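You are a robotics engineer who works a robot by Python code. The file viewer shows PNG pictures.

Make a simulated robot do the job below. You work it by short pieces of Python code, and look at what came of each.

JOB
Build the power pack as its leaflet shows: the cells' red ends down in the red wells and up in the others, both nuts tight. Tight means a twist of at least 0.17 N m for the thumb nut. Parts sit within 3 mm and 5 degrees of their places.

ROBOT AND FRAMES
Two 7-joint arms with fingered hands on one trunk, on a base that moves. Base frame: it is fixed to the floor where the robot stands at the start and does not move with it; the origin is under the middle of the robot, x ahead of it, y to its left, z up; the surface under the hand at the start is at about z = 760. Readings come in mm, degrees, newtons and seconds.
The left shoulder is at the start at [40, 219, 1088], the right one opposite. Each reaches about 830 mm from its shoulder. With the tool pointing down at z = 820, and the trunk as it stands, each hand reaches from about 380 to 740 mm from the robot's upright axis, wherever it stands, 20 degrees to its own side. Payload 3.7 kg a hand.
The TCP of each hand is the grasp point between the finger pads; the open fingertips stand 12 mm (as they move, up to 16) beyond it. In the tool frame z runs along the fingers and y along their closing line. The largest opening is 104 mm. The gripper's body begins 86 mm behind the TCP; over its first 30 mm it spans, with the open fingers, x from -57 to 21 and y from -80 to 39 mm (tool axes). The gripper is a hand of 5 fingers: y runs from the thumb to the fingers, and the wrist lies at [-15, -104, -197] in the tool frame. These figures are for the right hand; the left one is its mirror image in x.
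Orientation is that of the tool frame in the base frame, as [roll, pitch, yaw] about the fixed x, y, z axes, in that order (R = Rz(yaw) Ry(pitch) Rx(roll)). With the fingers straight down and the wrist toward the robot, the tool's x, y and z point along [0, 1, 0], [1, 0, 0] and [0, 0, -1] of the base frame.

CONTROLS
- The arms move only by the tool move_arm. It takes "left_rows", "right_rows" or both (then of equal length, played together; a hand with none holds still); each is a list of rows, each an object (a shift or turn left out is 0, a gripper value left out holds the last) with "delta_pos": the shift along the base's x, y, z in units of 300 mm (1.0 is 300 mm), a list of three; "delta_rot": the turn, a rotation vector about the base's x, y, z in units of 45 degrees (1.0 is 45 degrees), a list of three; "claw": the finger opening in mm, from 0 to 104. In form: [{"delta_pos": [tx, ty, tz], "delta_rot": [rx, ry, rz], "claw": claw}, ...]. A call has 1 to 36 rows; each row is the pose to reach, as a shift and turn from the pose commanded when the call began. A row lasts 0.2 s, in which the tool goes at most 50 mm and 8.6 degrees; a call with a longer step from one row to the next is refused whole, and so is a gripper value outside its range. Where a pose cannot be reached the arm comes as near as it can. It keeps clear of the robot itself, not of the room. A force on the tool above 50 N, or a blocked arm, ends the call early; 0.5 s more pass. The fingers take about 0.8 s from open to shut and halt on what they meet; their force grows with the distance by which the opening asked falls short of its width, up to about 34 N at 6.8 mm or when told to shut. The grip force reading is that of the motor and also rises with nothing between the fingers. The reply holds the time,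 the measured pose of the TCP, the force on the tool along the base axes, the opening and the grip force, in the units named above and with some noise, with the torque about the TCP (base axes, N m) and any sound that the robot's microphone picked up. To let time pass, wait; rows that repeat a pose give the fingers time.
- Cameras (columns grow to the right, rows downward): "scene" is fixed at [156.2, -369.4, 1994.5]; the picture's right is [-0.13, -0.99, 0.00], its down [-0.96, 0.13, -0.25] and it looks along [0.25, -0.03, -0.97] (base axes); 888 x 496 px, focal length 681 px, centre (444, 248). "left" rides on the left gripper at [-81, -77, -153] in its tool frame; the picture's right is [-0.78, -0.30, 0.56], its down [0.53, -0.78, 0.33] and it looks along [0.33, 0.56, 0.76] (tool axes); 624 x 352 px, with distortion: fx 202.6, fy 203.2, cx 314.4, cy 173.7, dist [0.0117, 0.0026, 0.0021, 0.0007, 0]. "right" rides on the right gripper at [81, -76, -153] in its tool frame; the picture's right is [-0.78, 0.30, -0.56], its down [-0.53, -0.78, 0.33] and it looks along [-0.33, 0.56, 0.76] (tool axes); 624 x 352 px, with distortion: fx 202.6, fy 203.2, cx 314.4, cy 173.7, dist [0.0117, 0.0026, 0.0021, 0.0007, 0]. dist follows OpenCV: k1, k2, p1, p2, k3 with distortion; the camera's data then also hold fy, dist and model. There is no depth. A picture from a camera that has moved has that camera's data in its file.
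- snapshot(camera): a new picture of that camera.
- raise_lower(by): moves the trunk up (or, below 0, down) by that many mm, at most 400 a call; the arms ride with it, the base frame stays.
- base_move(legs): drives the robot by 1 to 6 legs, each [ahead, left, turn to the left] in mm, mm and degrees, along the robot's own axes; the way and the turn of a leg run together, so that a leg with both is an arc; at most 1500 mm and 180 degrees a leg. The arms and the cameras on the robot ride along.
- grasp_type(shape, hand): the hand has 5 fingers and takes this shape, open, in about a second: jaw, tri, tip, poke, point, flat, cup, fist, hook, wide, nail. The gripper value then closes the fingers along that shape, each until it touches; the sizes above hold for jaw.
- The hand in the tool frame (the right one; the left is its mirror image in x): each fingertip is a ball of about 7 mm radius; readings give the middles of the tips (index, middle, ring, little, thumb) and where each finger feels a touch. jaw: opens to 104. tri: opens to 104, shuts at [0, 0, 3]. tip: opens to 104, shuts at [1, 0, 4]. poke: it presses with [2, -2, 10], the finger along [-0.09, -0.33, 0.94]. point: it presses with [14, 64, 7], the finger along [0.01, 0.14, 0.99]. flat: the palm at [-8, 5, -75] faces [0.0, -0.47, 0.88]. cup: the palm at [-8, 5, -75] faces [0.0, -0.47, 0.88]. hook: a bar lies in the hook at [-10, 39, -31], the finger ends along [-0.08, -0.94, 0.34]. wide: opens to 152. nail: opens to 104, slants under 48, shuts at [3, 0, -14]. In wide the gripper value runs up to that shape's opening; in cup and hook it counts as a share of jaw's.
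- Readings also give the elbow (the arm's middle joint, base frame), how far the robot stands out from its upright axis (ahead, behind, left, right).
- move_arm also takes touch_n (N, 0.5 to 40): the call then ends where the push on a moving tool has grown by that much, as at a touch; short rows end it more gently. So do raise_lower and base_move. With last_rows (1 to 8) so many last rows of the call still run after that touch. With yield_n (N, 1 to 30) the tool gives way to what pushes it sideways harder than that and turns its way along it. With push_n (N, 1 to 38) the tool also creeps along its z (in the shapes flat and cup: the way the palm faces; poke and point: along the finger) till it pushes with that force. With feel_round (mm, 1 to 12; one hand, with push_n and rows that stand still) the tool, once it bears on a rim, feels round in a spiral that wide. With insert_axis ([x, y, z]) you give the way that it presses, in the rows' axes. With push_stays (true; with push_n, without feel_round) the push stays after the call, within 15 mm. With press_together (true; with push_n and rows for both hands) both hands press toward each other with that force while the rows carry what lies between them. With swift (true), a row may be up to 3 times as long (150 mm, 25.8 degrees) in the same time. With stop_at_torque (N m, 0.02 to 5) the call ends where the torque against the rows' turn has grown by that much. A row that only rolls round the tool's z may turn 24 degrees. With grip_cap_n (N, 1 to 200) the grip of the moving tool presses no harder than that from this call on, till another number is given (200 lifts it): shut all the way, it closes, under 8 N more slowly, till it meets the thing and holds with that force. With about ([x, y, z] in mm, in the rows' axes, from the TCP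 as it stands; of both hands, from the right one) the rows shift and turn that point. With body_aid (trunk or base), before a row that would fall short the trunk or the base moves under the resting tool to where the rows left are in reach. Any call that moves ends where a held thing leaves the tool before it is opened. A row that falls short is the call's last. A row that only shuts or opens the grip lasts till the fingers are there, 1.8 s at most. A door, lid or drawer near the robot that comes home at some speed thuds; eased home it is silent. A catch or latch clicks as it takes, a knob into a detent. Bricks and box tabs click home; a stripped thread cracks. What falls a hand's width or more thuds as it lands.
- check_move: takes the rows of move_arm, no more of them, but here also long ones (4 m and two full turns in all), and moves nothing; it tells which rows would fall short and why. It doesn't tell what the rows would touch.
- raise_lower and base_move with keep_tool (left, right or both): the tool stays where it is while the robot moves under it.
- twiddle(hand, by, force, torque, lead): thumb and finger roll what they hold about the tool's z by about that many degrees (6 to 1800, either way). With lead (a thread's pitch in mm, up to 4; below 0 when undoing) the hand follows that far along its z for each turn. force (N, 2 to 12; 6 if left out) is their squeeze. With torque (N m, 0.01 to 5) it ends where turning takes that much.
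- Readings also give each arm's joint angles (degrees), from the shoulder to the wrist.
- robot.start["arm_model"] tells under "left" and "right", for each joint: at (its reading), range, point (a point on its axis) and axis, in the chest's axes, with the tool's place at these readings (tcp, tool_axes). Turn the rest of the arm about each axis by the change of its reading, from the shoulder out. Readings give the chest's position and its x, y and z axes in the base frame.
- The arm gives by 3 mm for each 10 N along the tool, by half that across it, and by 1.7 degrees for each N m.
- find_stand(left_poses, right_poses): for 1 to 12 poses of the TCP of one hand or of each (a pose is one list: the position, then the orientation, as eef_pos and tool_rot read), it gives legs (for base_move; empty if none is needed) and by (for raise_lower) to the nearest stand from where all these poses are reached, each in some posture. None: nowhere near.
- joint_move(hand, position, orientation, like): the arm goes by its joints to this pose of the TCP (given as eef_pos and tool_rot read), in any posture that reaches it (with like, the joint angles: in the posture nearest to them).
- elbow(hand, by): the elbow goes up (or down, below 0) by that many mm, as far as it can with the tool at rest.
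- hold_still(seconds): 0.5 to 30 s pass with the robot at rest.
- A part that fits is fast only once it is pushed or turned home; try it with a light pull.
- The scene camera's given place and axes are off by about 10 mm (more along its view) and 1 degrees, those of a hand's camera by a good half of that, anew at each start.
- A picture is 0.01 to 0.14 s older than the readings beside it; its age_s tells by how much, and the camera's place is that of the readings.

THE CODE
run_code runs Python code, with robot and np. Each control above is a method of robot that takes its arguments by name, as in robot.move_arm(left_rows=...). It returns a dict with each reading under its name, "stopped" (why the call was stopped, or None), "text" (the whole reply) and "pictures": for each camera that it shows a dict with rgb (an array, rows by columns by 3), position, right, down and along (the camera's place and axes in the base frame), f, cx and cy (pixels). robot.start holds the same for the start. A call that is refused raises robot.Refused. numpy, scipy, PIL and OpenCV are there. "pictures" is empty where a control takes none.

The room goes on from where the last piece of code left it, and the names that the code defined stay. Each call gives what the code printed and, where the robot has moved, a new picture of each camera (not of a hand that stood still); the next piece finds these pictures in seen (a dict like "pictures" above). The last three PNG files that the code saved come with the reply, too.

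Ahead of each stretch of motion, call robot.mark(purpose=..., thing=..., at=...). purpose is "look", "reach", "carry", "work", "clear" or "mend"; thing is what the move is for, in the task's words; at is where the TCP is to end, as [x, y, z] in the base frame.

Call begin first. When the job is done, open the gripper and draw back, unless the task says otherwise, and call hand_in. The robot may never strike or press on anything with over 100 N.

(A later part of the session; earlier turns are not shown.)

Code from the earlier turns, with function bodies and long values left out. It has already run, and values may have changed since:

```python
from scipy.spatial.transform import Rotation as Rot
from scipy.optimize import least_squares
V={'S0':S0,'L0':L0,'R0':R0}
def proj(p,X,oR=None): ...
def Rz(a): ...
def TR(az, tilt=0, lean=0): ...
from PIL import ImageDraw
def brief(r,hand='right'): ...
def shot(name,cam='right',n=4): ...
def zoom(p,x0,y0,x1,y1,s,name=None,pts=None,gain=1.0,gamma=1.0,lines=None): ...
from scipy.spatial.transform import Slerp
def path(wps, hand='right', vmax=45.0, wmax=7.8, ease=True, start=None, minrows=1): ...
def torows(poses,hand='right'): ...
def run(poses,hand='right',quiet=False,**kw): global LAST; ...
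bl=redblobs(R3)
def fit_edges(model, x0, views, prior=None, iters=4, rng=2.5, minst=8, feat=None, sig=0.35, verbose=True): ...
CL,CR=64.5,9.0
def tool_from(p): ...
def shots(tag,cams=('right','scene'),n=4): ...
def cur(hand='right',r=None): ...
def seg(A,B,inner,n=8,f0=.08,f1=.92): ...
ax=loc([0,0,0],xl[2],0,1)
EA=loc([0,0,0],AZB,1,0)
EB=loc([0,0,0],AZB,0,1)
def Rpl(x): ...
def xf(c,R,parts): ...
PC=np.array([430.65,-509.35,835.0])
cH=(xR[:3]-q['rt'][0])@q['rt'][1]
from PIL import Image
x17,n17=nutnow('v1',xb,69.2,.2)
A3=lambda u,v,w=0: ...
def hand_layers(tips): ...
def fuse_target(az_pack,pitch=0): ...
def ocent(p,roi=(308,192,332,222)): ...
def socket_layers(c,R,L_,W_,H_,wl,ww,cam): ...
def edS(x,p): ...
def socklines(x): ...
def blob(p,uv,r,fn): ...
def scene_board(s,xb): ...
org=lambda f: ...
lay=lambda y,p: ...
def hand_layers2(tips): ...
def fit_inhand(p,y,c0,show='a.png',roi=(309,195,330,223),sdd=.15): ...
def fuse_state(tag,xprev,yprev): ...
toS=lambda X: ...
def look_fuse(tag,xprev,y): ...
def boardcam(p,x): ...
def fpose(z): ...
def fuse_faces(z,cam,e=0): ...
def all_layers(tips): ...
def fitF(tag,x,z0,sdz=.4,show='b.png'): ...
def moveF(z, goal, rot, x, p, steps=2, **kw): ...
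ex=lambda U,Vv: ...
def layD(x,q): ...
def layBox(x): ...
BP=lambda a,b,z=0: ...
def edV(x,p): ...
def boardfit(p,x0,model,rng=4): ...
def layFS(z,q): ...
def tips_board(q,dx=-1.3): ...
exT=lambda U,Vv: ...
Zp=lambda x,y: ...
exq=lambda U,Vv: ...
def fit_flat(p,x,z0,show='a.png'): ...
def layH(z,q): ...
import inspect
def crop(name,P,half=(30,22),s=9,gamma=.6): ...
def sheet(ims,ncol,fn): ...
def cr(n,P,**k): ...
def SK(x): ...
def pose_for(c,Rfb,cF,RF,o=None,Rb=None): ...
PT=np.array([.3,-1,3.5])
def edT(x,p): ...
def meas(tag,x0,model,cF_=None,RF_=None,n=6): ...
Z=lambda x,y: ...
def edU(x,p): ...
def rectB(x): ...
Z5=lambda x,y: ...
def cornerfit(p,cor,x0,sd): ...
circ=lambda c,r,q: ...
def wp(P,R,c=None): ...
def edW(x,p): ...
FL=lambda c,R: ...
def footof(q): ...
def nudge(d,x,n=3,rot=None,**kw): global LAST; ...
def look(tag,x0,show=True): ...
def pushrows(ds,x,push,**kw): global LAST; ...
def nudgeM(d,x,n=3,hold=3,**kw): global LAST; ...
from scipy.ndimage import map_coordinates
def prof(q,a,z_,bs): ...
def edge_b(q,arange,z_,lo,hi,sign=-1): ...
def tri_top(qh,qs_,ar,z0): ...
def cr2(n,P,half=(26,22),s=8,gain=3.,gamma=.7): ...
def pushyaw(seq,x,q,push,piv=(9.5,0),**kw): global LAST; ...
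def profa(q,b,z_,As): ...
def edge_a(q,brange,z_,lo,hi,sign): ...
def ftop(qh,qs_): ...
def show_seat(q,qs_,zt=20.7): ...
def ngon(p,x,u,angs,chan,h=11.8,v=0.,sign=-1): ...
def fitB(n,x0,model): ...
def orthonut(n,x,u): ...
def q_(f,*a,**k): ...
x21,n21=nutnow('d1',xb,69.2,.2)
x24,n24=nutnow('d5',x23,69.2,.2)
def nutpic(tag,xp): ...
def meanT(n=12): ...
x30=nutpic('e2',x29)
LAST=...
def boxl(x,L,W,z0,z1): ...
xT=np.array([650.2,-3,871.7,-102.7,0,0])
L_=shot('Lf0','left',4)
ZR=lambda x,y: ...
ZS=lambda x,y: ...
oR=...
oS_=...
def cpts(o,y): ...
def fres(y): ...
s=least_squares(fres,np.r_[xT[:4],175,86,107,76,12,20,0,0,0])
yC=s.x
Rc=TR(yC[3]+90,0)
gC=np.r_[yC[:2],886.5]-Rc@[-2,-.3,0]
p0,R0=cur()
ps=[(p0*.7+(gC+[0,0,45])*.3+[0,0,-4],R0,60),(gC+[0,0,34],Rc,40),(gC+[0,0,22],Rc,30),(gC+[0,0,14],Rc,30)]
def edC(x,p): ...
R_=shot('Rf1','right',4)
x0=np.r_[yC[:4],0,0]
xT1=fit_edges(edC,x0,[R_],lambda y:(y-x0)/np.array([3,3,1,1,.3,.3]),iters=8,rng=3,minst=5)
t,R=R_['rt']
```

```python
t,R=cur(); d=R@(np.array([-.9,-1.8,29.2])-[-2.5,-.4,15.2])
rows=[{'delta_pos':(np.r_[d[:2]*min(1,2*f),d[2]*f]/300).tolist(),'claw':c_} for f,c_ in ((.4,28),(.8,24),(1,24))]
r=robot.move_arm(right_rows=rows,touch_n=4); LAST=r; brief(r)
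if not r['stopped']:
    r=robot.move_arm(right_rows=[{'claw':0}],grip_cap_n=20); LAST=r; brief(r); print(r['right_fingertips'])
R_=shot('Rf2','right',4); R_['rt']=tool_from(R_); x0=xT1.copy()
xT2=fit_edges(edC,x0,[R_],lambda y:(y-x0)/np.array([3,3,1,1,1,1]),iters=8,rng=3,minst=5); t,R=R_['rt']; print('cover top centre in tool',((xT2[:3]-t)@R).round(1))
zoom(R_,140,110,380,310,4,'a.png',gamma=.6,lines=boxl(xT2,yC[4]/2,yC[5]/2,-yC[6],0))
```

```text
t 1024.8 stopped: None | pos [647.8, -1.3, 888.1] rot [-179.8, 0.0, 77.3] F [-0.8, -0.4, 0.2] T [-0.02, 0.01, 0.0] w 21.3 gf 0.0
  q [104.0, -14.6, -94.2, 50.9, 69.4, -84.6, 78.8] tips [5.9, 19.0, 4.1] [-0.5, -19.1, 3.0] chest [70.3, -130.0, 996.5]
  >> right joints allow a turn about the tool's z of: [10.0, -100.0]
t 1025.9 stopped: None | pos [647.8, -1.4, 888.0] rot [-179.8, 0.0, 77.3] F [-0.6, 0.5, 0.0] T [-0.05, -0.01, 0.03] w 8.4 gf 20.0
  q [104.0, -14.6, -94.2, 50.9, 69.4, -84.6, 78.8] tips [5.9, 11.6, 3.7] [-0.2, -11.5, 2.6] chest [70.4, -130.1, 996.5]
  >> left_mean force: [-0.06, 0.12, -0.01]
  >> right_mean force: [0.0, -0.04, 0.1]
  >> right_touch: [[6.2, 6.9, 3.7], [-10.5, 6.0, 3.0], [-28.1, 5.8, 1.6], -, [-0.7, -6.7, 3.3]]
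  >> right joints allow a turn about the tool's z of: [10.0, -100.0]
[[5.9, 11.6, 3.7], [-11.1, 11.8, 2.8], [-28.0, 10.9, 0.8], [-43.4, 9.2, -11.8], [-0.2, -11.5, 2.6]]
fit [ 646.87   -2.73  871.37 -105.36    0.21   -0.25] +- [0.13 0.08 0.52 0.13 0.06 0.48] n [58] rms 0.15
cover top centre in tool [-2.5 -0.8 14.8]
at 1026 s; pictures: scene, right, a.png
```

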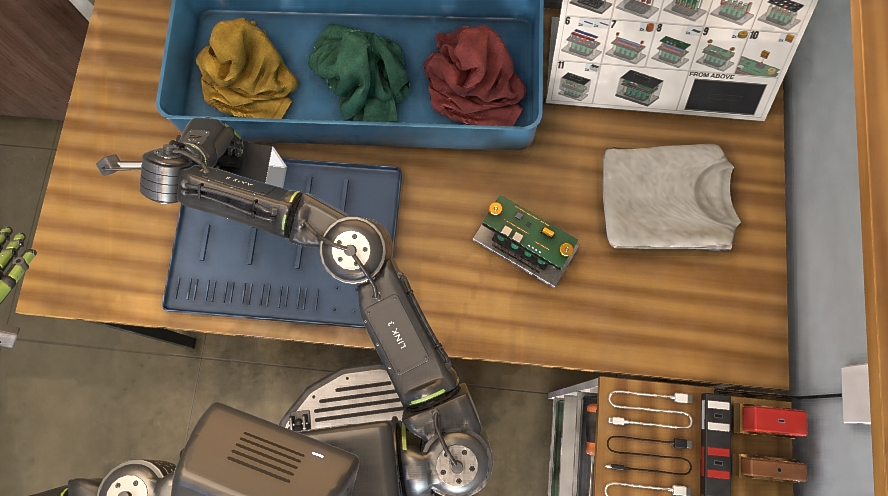

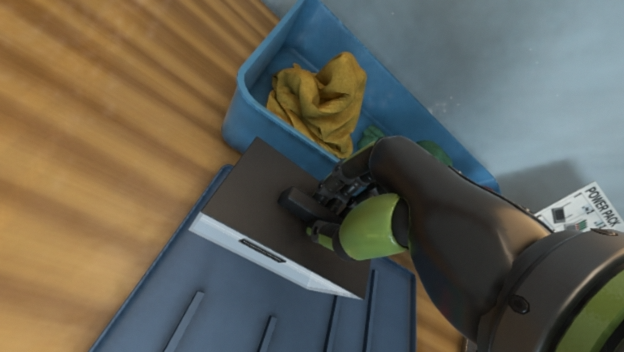

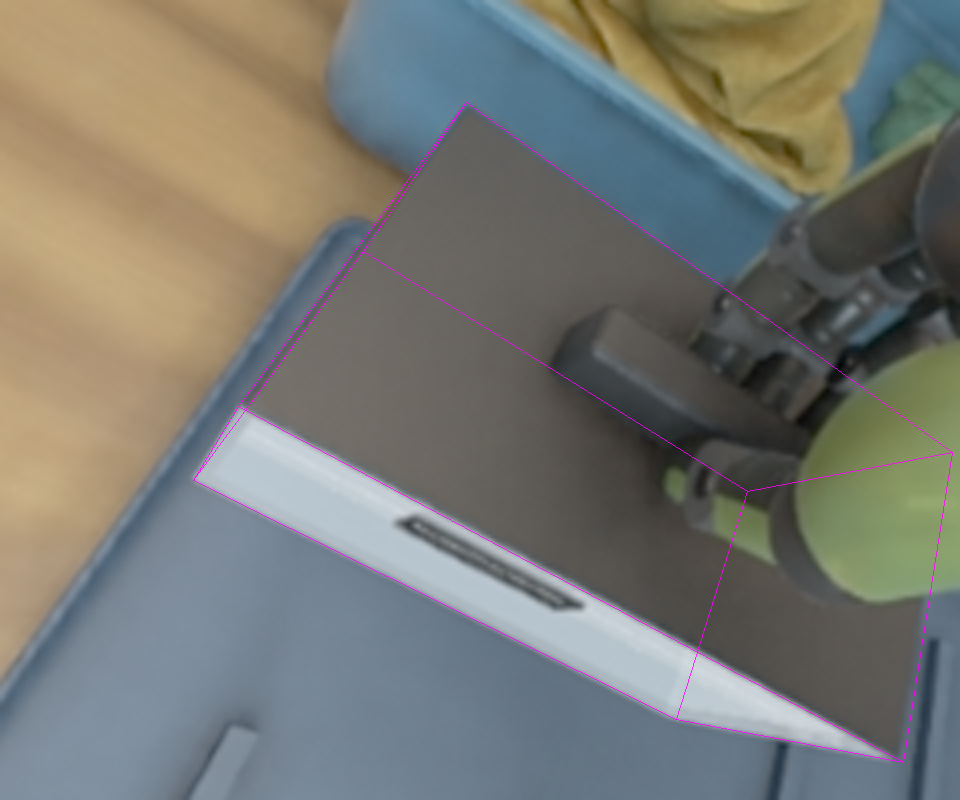

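```python
t,R=R_['rt']; cC=(xT2[:3]-t)@R; RC=R.T@Rpl(np.r_[xT2[:4],0,0])
XP=np.array([453.2,-526.6,772.75,-129.7,0,0])   # base plate's top, centre
def cover_pose(P,yaw,cC,RC):
    R=Rz(yaw)@RC.T; return np.array(P,float)-R@cC,R
gH_,RH=cover_pose([XP[0],XP[1],883+yC[6]],XP[3],cC,RC); p0,R0=cur(); sl=Slerp([0,1],Rot.from_matrix([R0,RH]))
w=[(p0+[0,0,22],R0,None),(p0+[-25,-25,62],sl(.03).as_matrix(),None),(np.array([545,-235,1004.]),sl(.45).as_matrix(),None),(gH_+[20,75,4],sl(.9).as_matrix(),None),(gH_,RH,None)]
ps=[(p0+[0,0,5],R0,None)]+path(w,vmax=34,start=(p0+[0,0,5],R0)); print(len(ps),gH_)
tx=robot.check_move(right_rows=torows(ps+[(gH_-[0,0,40],RH,None),(gH_-[0,0,80],RH,None),(gH_-[0,0,112],RH,None)],'right'))['text'].split('\n')[0]; print(tx)
if tx.startswith('every'):
    robot.mark(purpose='carry',thing='cover',at=(gH_-[0,0,110]).round(0).tolist())
    r=run(ps); print(LAST['right_elbow'])
    R_,S_=shots('f3',n=6); R_['rt']=tool_from(R_)
    zoom(R_,140,110,380,310,5,'a.png',gamma=.7); zoom(S_,455,150,620,300,6,'sz.png',gamma=.8)
```

```text
20 [ 455.42 -525.15 1003.59]
every row is in reach
t 1031.2 stopped: None | pos [455.3, -524.3, 1004.7] rot [179.8, -0.3, 53.3] F [-0.3, -0.3, -1.9] T [0.03, 0.01, -0.01] w 7.4 gf 19.9
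  q [131.3, 76.2, -92.6, 117.9, 79.2, -108.6, 69.2] tips [4.5, 11.6, 4.1] [-0.2, -11.5, 2.6] chest [68.8, -131.6, 996.1]
  >> right_touch: [[5.7, 7.7, 4.0], [-9.9, 6.1, 2.4], [-26.8, 5.3, -0.3], [-40.9, 3.6, -8.2], [-0.4, -7.4, 3.1]]
  >> right joints allow a turn about the tool's z of: [80.0, -140.0]
[178.9, -654.1, 1059.4]
at 1031 s; pictures: scene, right, a.png, sz.png
```

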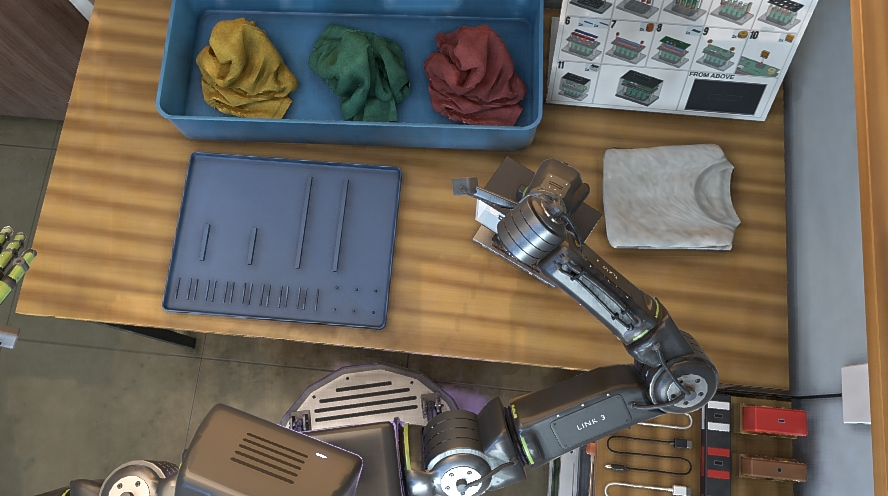

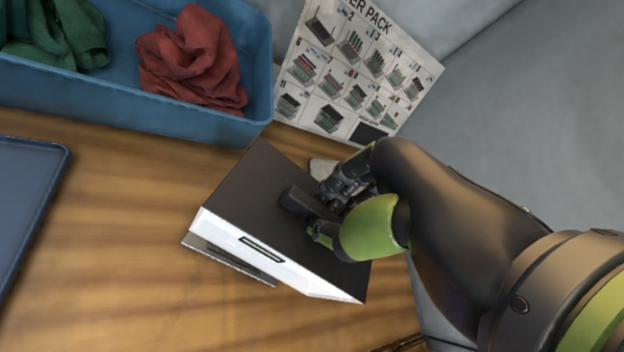

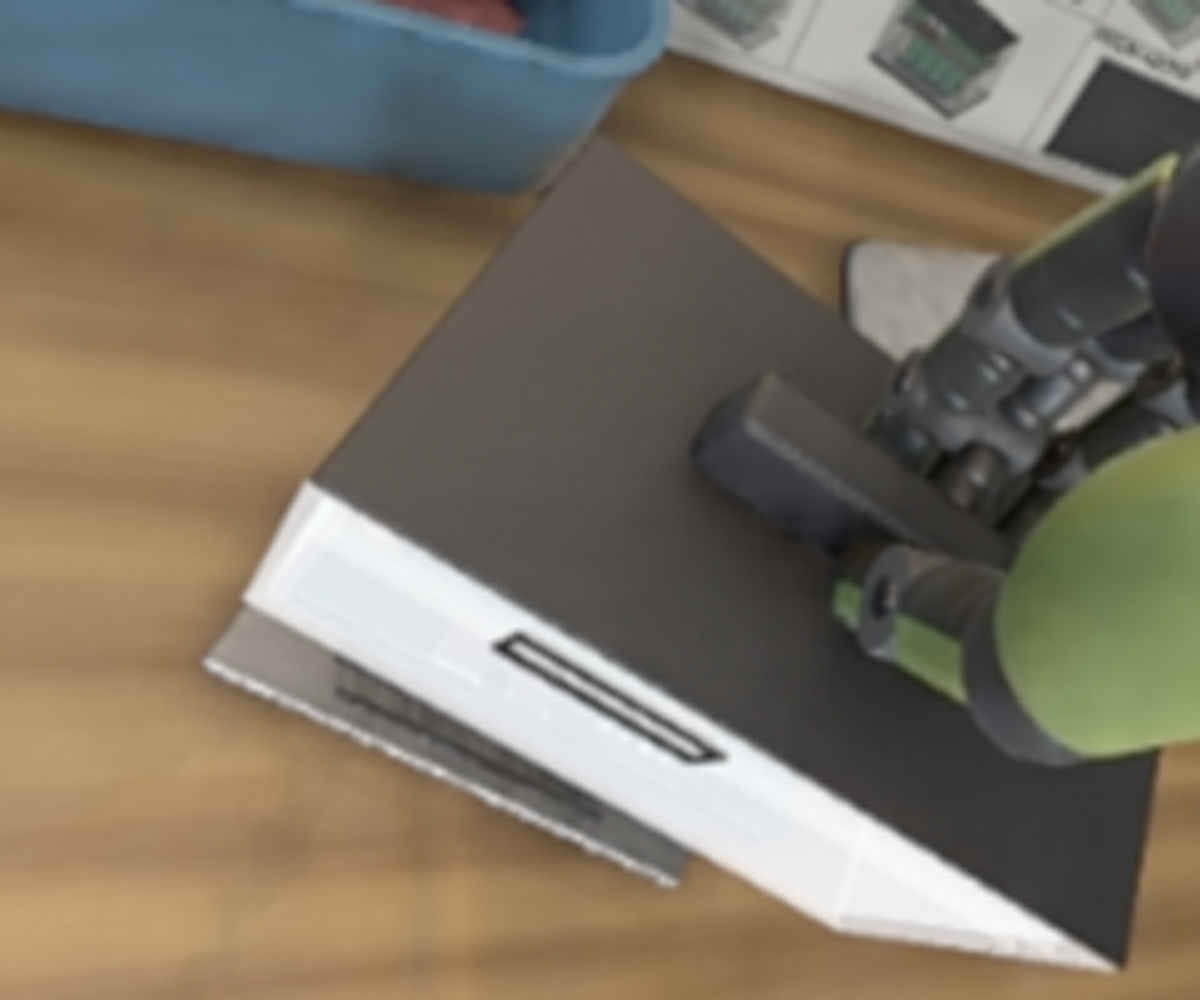

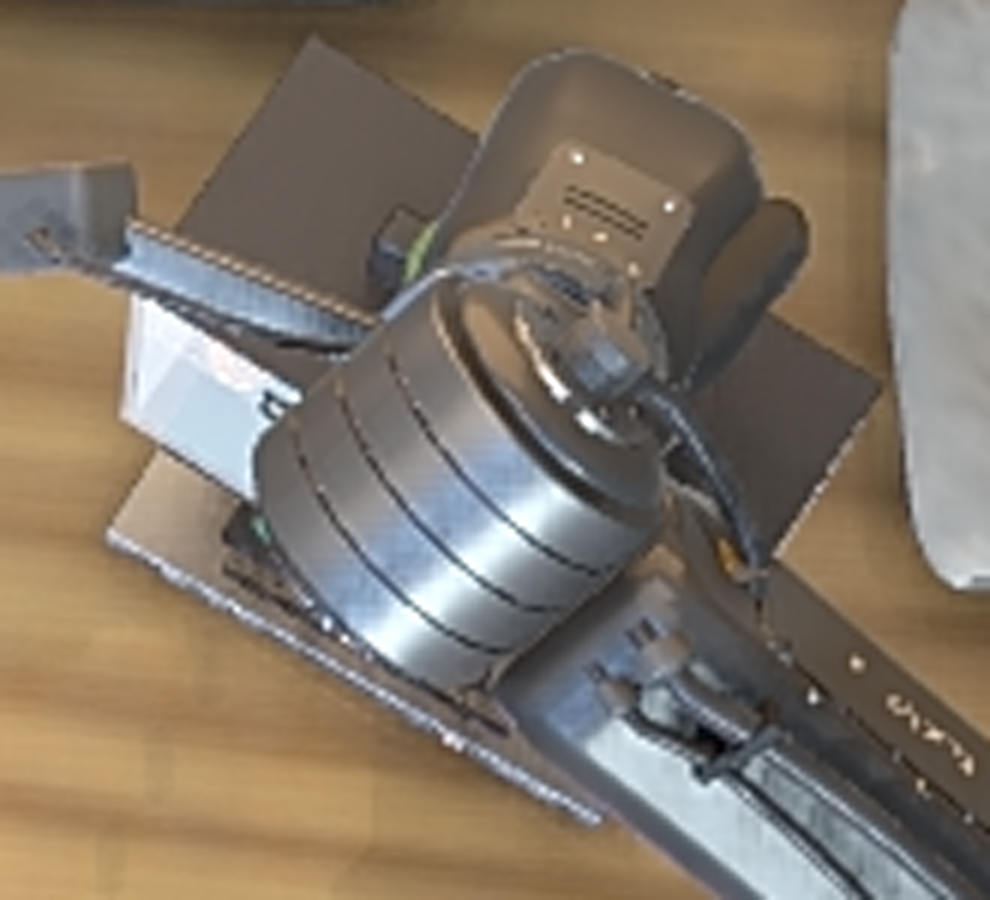

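```python
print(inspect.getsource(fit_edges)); print({k:np.round(((np.array(v)[:2]-PC[:2])@np.array([EA[:2],EB[:2]]).T).tolist()+[v[2]],1) for k,v in PT.items() if k.startswith('bs')}); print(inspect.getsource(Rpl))
ZH=lambda x,y:(140+(x+.5)/5-.5,110+(y+.5)/5-.5); ZS=lambda x,y:(455+(x+.5)/6-.5,150+(y+.5)/6-.5)
CL,CW,CH=yC[4]/2,yC[5]/2,yC[6]
cH=[((-CL,CW,0),ZH(603,133)),((-CL,-CW,0),ZH(309,480)),((-CL,-CW,-CH),ZH(244,598)),((CL,-CW,-CH),ZH(836,930)),((CL,-CW,0),ZH(1124,970))]
cS=[((-CL,CW,0),ZS(313,32)),((CL,CW,0),ZS(884,385)),((-CL,-CW,0),ZS(133,290)),((-CL,-CW,-CH),ZS(119,416))]
x0=np.r_[XP[:2],883+CH,XP[3],0,0]
xk=cornerfit(R_,cH,x0,[5,5,5,5,5,5]); xks=cornerfit(S_,cS,xk,[3,3,1,3,1,1])
bl=lambda x:boxl(x,87,45.5,-9.5,0)
zoom(R_,165,120,380,310,5,'a.png',gamma=.7,lines=boxl(xk,CL,CW,-CH,0)+bl(XP)[:2]); zoom(S_,455,150,620,300,6,'sz.png',gamma=.8,lines=boxl(xks,CL,CW,-CH,0)+bl(np.r_[PC[:2],XP[2:]])[:2])
```

```text
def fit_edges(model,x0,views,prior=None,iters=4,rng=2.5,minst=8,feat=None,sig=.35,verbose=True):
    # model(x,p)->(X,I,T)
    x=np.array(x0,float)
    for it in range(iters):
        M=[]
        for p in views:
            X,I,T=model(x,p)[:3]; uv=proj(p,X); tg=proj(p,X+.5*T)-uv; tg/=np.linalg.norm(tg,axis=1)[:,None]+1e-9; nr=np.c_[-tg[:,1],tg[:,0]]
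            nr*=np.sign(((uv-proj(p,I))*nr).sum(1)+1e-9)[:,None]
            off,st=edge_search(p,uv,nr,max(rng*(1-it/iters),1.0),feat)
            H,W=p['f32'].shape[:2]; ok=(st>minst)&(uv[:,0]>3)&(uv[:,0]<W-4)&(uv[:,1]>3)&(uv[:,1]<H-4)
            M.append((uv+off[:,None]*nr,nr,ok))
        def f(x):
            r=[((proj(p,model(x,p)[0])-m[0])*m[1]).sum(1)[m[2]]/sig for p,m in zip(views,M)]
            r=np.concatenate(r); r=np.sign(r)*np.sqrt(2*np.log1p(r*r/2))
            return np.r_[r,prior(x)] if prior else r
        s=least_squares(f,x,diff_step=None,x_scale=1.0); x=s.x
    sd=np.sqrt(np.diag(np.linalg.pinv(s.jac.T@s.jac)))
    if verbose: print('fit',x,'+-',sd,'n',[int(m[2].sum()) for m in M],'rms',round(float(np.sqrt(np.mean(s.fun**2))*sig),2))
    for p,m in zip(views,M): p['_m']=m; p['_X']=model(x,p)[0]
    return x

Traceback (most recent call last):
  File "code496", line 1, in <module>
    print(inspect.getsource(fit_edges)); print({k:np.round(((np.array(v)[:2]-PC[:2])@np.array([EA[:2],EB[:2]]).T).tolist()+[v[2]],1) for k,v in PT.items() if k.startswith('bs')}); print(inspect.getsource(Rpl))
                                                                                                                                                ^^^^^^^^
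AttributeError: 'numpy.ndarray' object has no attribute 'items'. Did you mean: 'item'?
at 1031 s; pictures: none, as the robot has not moved
```

```python
ZH=lambda x,y:(140+(x+.5)/5-.5,110+(y+.5)/5-.5); ZS=lambda x,y:(455+(x+.5)/6-.5,150+(y+.5)/6-.5)
CL,CW,CH=yC[4]/2,yC[5]/2,yC[6]
cH=[((-CL,CW,0),ZH(603,133)),((-CL,-CW,0),ZH(309,480)),((-CL,-CW,-CH),ZH(244,598)),((CL,-CW,-CH),ZH(836,930)),((CL,-CW,0),ZH(1124,970))]
cS=[((-CL,CW,0),ZS(313,32)),((CL,CW,0),ZS(884,385)),((-CL,-CW,0),ZS(133,290)),((-CL,-CW,-CH),ZS(119,416))]
x0=np.r_[XP[:2],883+CH,XP[3],0,0]
xk=cornerfit(R_,cH,x0,[5,5,5,5,5,5]); xks=cornerfit(S_,cS,xk,[3,3,1,3,1,1])
bl=lambda x:boxl(x,87,45.5,-9.5,0)
zoom(R_,165,120,380,310,5,'a.png',gamma=.7,lines=boxl(xk,CL,CW,-CH,0)+bl(XP)[:2]); zoom(S_,455,150,620,300,6,'sz.png',gamma=.8,lines=boxl(xks,CL,CW,-CH,0)+bl(np.r_[PC[:2],XP[2:]])[:2])
```

```text
[ 453.48 -526.35  986.7  -131.97   -1.58   -0.46] [-0.6 -0.1  0.5 -0.1 -0.1  0.   0.1 -0.2 -0.   0.4] [0.23 0.22 0.47 0.13 0.2  0.2 ]
[ 455.02 -526.64  986.92 -131.77   -1.43   -0.1 ] [-0.4  0.5  0.1  0.   0.2 -0.4  0.1 -0.1] [0.5  0.44 0.96 0.28 0.44 0.44]
at 1031 s; pictures: a.png, sz.png
```

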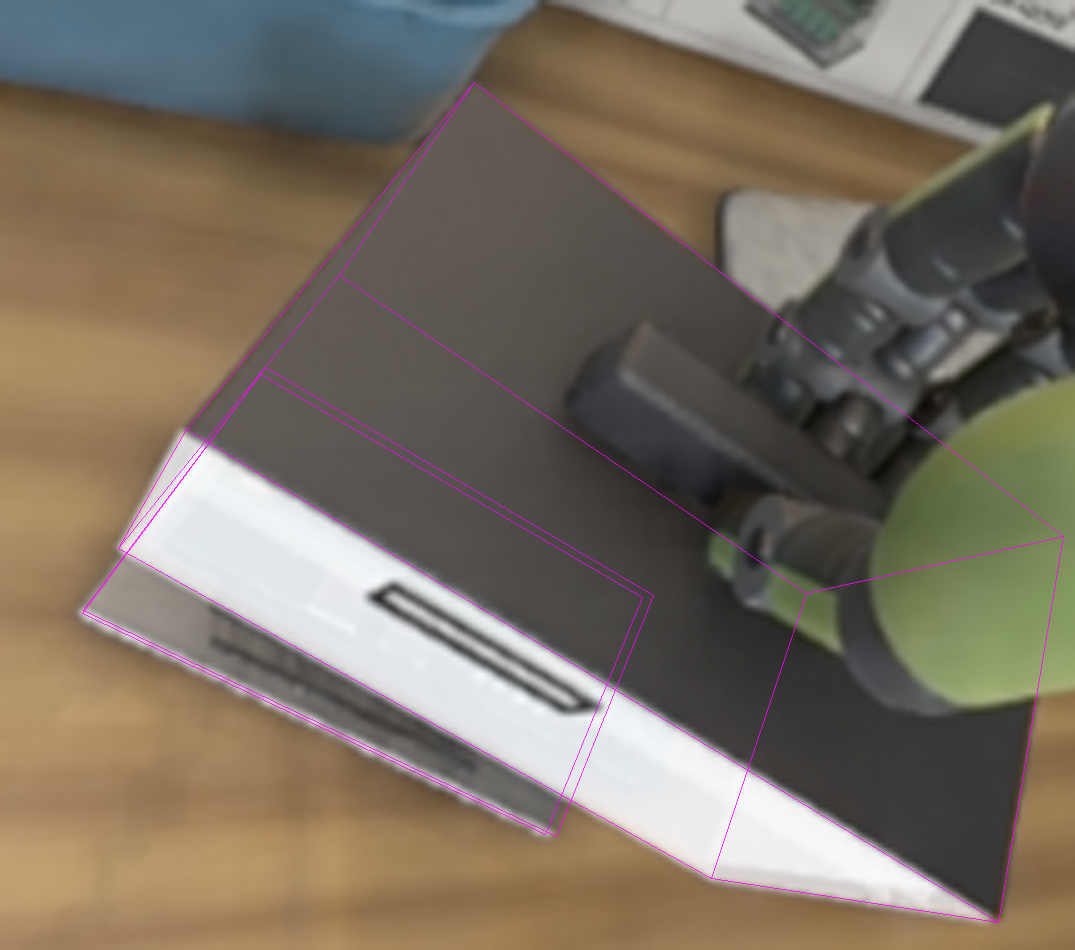

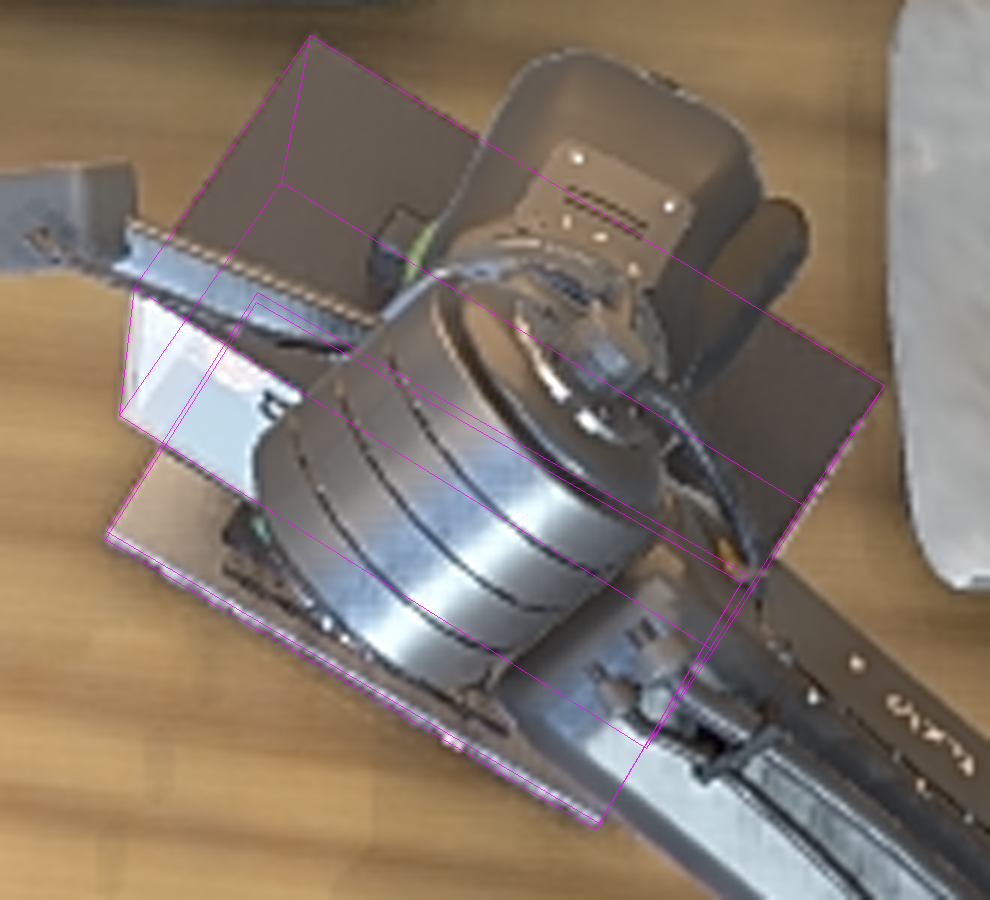

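```python
def in_hand(xk,p): t,R=p['rt']; return (xk[:3]-t)@R,R.T@Rpl(xk)
cC,RC=in_hand(xk,R_); XPh=np.array([452.5,-526.0,772.75,-129.7,0,0])
g1,R1=cover_pose([XPh[0],XPh[1],876+CH],XPh[3],cC,RC); t,R=R_['rt']
dp=g1-t; rv=Rot.from_matrix(R1@R.T).as_rotvec(degrees=True); print(dp.round(1),rv.round(2))
rows=[{'delta_pos':(dp*f/300).tolist(),'delta_rot':(rv*f/45).tolist()} for f in (.5,1)]+[{'delta_pos':((dp-[0,0,z_])/300).tolist(),'delta_rot':(rv/45).tolist()} for z_ in (4,12,22,36,50,64,76,86)]
r=robot.move_arm(right_rows=rows,touch_n=2.5); LAST=r; brief(r)
R_,S_=shots('f4',n=6); R_['rt']=tool_from(R_); t,R=R_['rt']
Rk=R@RC; e=Rot.from_matrix(Rz(129.7)@Rk).as_euler('xyz',degrees=True); xk2=np.r_[t+R@cC,-129.7+e[2],e[0],e[1]]; print(xk2.round(2))
zoom(R_,165,120,380,320,5,'a.png',gamma=.7); zoom(S_,455,150,620,300,6,'sz.png',gamma=.8)
```

```text
[-1.5  0.6 -4.8] [-0.69 -1.49  2.28]
t 1035.4 stopped: None | pos [454.3, -524.8, 914.1] rot [178.5, -0.4, 55.5] F [0.6, -0.1, -2.5] T [0.01, 0.01, -0.03] w 6.7 gf 19.8
  q [120.9, 85.0, -96.8, 129.3, 69.6, -97.1, 73.0] tips [4.5, 11.6, 4.1] [-0.2, -11.5, 2.6] chest [68.7, -131.7, 996.1]
  >> right_touch: [[6.4, 7.8, 4.1], [-11.5, 7.0, 4.2], [-27.1, 4.5, -0.1], [-42.0, 4.7, -8.3], [-1.2, -6.8, 3.2]]
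  >> right joints allow a turn about the tool's z of: [110.0, -230.0]
[ 452.76 -527.55  896.1  -129.8    -0.25   -0.24]
at 1035 s; pictures: scene, right, a.png, sz.png
```

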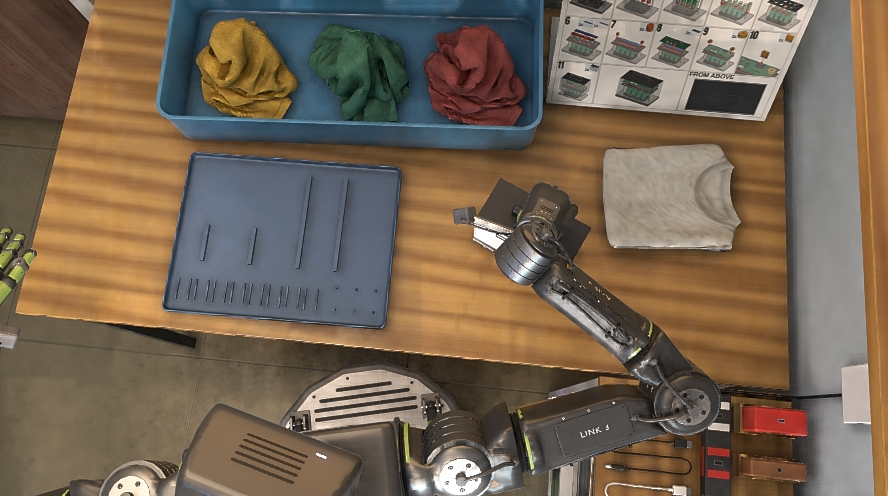

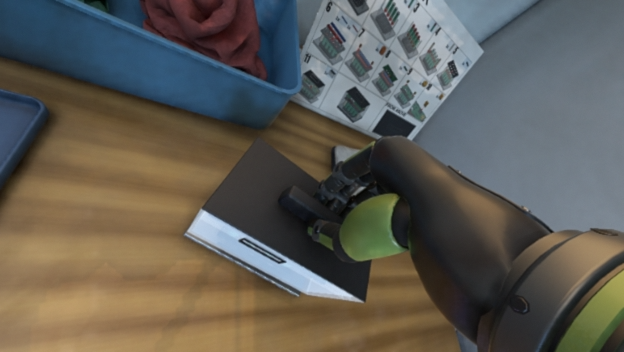

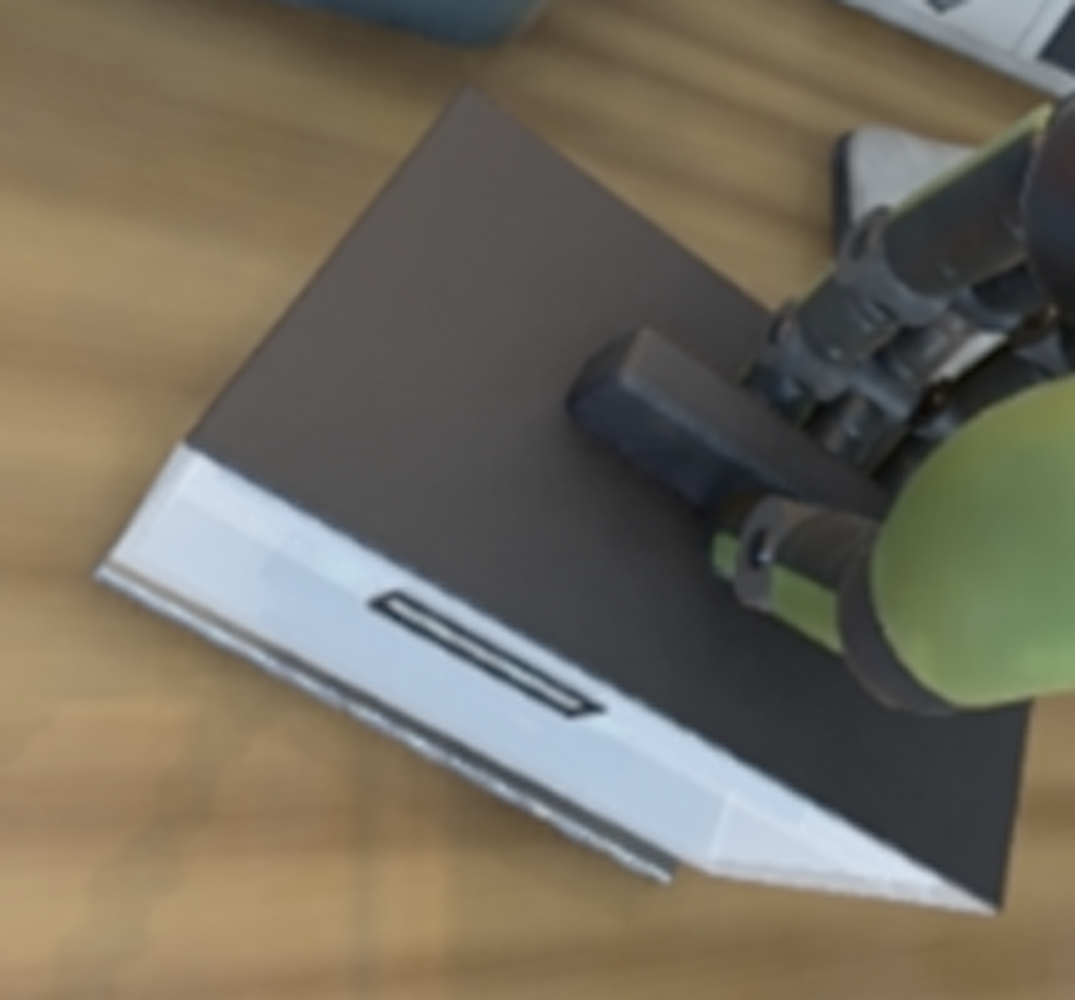

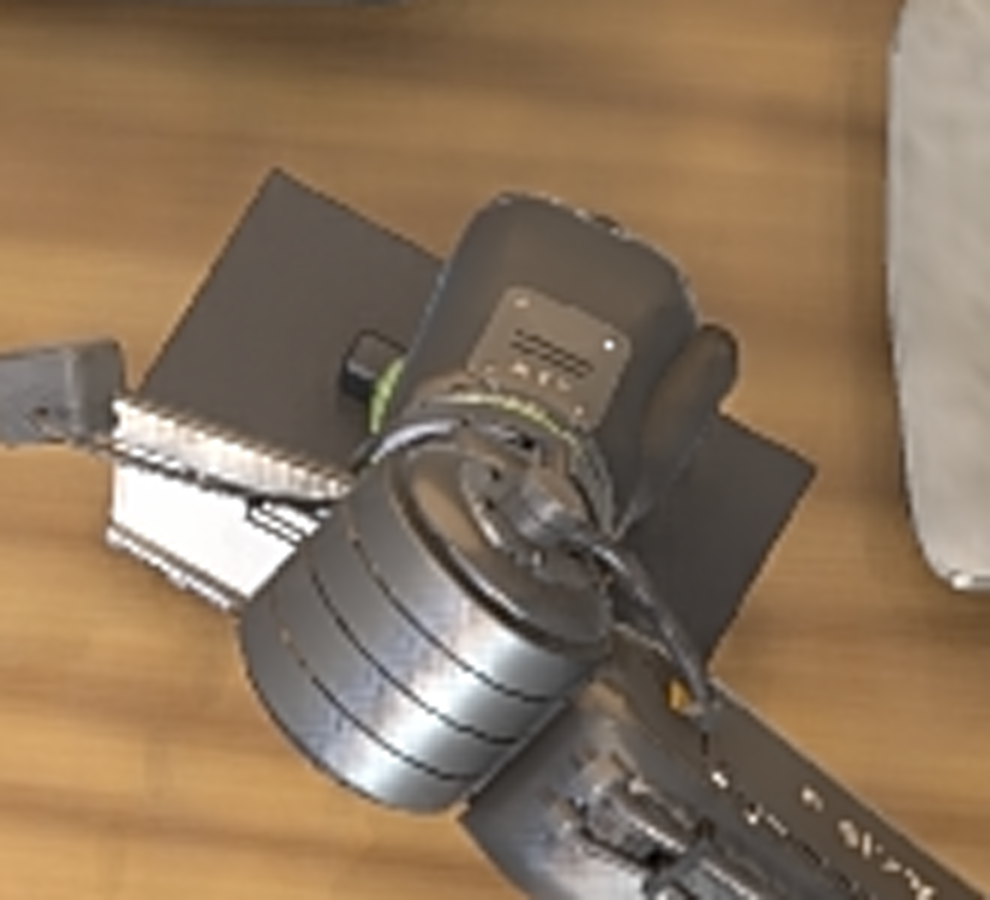

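```python
def edK(x,p):
    L,W,H=CL,CW,CH
    return xf(x[:3],Rpl(x),[seg(A3(-L,-W),A3(-L,W),A3(4,0),16),seg(A3(-L,W),A3(-15,W),A3(0,-4),14),seg(A3(-L,-W),A3(L,-W),A3(0,4),24),seg(A3(-L,-W,-H),A3(L-15,-W,-H),A3(0,0,12),20),seg(A3(L,-W,-H),A3(L,-W,-25),A3(-4,0,0),10),seg(A3(L,-W),A3(L,-5),A3(-4,0),8),seg(A3(-L,-W,-H),A3(-L,-W,-10),A3(4,0,0),8)])
ZH2=lambda x,y:(165+(x+.5)/5-.5,120+(y+.5)/5-.5)
cH=[((-CL,CW,0),ZH2(470,86)),((-CL,-CW,0),ZH2(184,441)),((-CL,-CW,-CH),ZH2(108,556)),((CL,-CW,-CH),ZH2(706,870)),((CL,-CW,0),ZH2(1001,913))]
xk2=cornerfit(R_,cH,xk2,[5,5,5,5,5,5]); x0=xk2.copy()
xk2=fit_edges(edK,x0,[R_],lambda y:(y-x0)/3,iters=6,rng=1.5,minst=4)
def prof_b(p,x,z_,arange,bs):
    R=Rz(x[3]); out=[]
    for a in arange:
        uv=proj(p,np.r_[x[:2],z_]+np.c_[np.full_like(bs,a),bs,0*bs]@R.T); out.append(map_coordinates(p['f32'].mean(2),[uv[:,1],uv[:,0]],order=3))
    return np.mean(out,0)
import matplotlib; matplotlib.use('Agg'); import matplotlib.pyplot as plt
fig,ax=plt.subplots(2,1,figsize=(10,8)); bs=np.arange(-56,-24,.1)
for n,x in (('Rd1',x21),('Rd5',x24),('Re2',x30),('Rv1',x17)):
    ax[0].plot(bs,prof_b(V[n],x,x[2]-76.7,np.arange(20,40,2.),bs),label=n)
for ar in (np.arange(-75,-45,2.),np.arange(-15,15,2.),np.arange(45,75,2.)): ax[1].plot(bs,prof_b(R_,XPh,772.75,ar,bs),label=str(ar[0]))
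for a in ax: a.grid(); a.legend(); a.set_xticks(np.arange(-56,-24,2))
fig.savefig('b.png'); plt.close(fig)
zoom(R_,175,195,320,305,8,'a.png',gamma=.7,lines=boxl(xk2,CL,CW,-CH,0)+bl(XPh)[:2])
Rk=Rpl(xk2); print('bottom centre rel base',((xk2[:3]-CH*Rk[:,2]-XPh[:3])@Rz(XPh[3])).round(2),'cam',((np.array(R_['position'])-XPh[:3])@Rz(XPh[3])).round(1))
```

```text
[ 452.58 -527.61  895.93 -128.52   -0.52    0.79] [-0.3 -0.5  0.3  0.2 -0.  -0.1  0.4  0.4 -0.4  0. ] [0.23 0.22 0.47 0.13 0.2  0.19]
fit [ 452.72 -526.84  896.82 -128.49   -0.48    0.3 ] +- [0.07 0.07 0.17 0.06 0.05 0.11] n [100] rms 0.15
Traceback (most recent call last):
  File "code499", line 13, in <module>
    import matplotlib; matplotlib.use('Agg'); import matplotlib.pyplot as plt
    ^^^^^^^^^^^^^^^^^
ModuleNotFoundError: No module named 'matplotlib'
at 1035 s; pictures: none, as the robot has not moved
```

```python
def plot(curves,xs_,fn,step=2):
    W,H=1100,420; im=Image.new('RGB',(W,H),'white'); d=ImageDraw.Draw(im); X=lambda v:(v-xs_[0])/(xs_[-1]-xs_[0])*(W-1); cols=['red','green','blue','black','orange']
    for v in np.arange(np.ceil(xs_[0]),xs_[-1],step): d.line([X(v),0,X(v),H],fill=(210,210,210)); d.text((X(v)+2,H-12),str(int(v)),fill='black')
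    for c,col in zip(curves,cols): d.line([(X(a),H-15-b/255*(H-20)) for a,b in zip(xs_,c)],fill=col)
    return im
bs=np.arange(-56,-24,.1)
a=plot([prof_b(V[n],x,x[2]-76.7,np.arange(20,40,2.),bs) for n,x in (('Rd1',x21),('Rd5',x24),('Re2',x30),('Rv1',x17))],bs,None)
b=plot([prof_b(R_,XPh,772.75,ar,bs) for ar in (np.arange(-75,-45,2.),np.arange(-15,15,2.),np.arange(45,75,2.))],bs,None)
sheet([a,b],1,'b.png')
zoom(R_,175,195,320,305,8,'a.png',gamma=.7,lines=boxl(xk2,CL,CW,-CH,0)+bl(XPh)[:2])
Rk=Rpl(xk2); print('bottom centre rel base',((xk2[:3]-CH*Rk[:,2]-XPh[:3])@Rz(XPh[3])).round(2),'cam',((np.array(R_['position'])-XPh[:3])@Rz(XPh[3])).round(1))
print([ ((np.array(V[n]['position'])-x[:3])@Rz(x[3])).round() for n,x in (('Rd1',x21),('Rd5',x24),('Re2',x30))])
```

```text
bottom centre rel base [-0.03 -0.2  18.24] cam [-74.5 -86.1 291.3]
[array([ -4., -82., 164.]), array([ -3., -82., 148.]), array([-27., -53., 148.])]
at 1035 s; pictures: b.png, a.png
```

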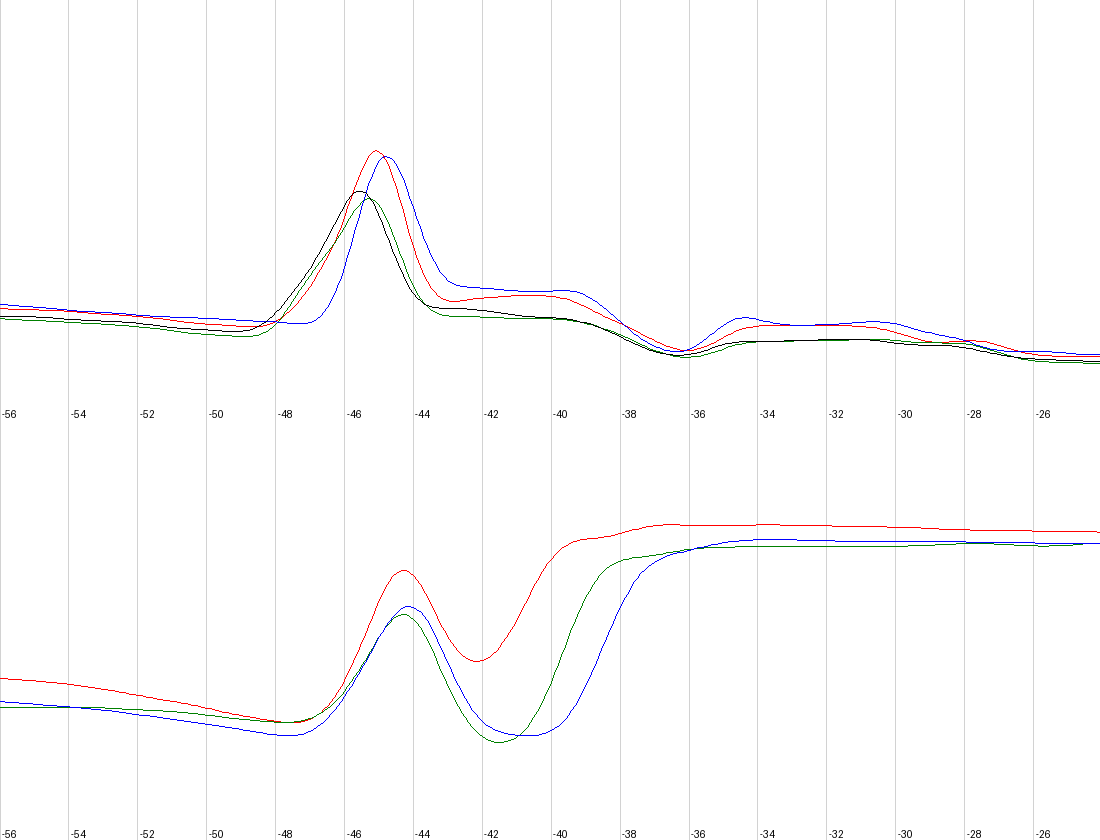

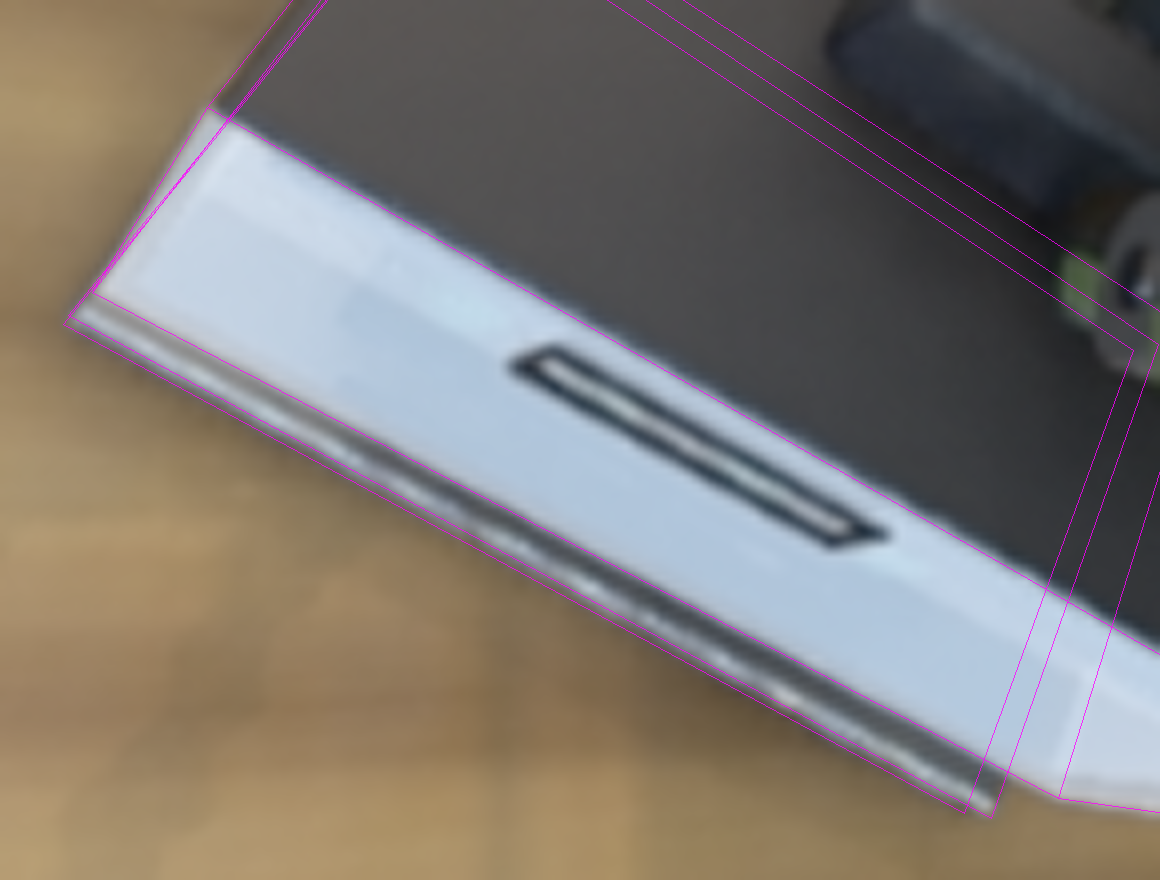

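```python
cC,RC=in_hand(xk2,R_); XPh2=XPh.copy(); XPh2[:3]+=Rz(-129.7)@[.3,.85,0]; XPh2[3]=-129.6
g1,R1=cover_pose([XPh2[0],XPh2[1],772.75+CH+11],XPh2[3],cC,RC); t,R=R_['rt']
dp=g1-t; rv=Rot.from_matrix(R1@R.T).as_rotvec(degrees=True); print(dp.round(1),rv.round(2))
rows=[{'delta_pos':(dp*f/300).tolist(),'delta_rot':(rv*f/45).tolist()} for f in (.5,1)]+[{'delta_pos':((dp-[0,0,z_])/300).tolist(),'delta_rot':(rv/45).tolist()} for z_ in (3,5.5,7.5,9.5,11.5,13.5,15)]
r=robot.move_arm(right_rows=rows,touch_n=3); LAST=r; brief(r)
def cover_now(tag,xk,XPh):
    R_,S_=shots(tag,n=6); R_['rt']=tool_from(R_); t,R=R_['rt']
    Rk=R@RC; e=Rot.from_matrix(Rz(129.7)@Rk).as_euler('xyz',degrees=True); x0=np.r_[t+R@cC,-129.7+e[2],e[0],e[1]]
    xk=fit_edges(edK,x0,[R_],lambda y:(y-x0)/3,iters=8,rng=2,minst=4); Rk=Rpl(xk)
    print('bottom centre rel base',((xk[:3]-CH*Rk[:,2]-XPh[:3])@Rz(XPh[3])).round(2))
    plot([prof_b(R_,XPh,772.75,ar,bs) for ar in (np.arange(-75,-45,2.),np.arange(-15,15,2.),np.arange(45,75,2.))],bs,None).save('b.png')
    zoom(R_,175,195,320,305,8,'a.png',gamma=.7); return R_,S_,xk
R_,S_,xk3=cover_now('f5',xk2,XPh2)
zoom(S_,460,170,600,295,7,'sz.png',gamma=.8)
```

```text
[ 0.2  0.2 -7.2] [-0.54 -0.19 -1.11]
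t 1037.6 stopped: stopped in row 9 (right hand): the force on the tool changed by as much as was asked; the commanded pose now lies on the row's line, as far along as the tool got | pos [455.1, -524.3, 896.2] rot [178.2, 0.1, 54.1] F [1.5, 1.2, -3.4] T [0.01, 0.0, 0.0] w 6.4 gf 20.3
  q [118.3, 85.3, -97.9, 131.0, 66.6, -96.2, 75.9] tips [5.4, 10.9, 3.3] [-0.2, -11.5, 2.6] chest [69.0, -131.6, 996.1]
  >> right_touch: [[5.7, 7.5, 3.9], [-10.5, 6.1, 3.5], [-27.0, 6.0, 0.3], [-42.1, 4.9, -7.2], [-1.3, -7.1, 2.8]]
  >> right joints allow a turn about the tool's z of: [100.0, -230.0]
  >> heard: snap
  >> stopped in row 9 (right hand): the force on the tool changed by as much as was asked; the commanded pose now lies on the row's line, as far along as the tool got
fit [ 452.28 -525.99  879.56 -129.55    0.4     0.06] +- [0.07 0.07 0.16 0.06 0.05 0.1 ] n [100] rms 0.12
bottom centre rel base [-0.28 -0.29  0.98]
at 1038 s; pictures: scene, right, b.png, a.png, sz.png
```

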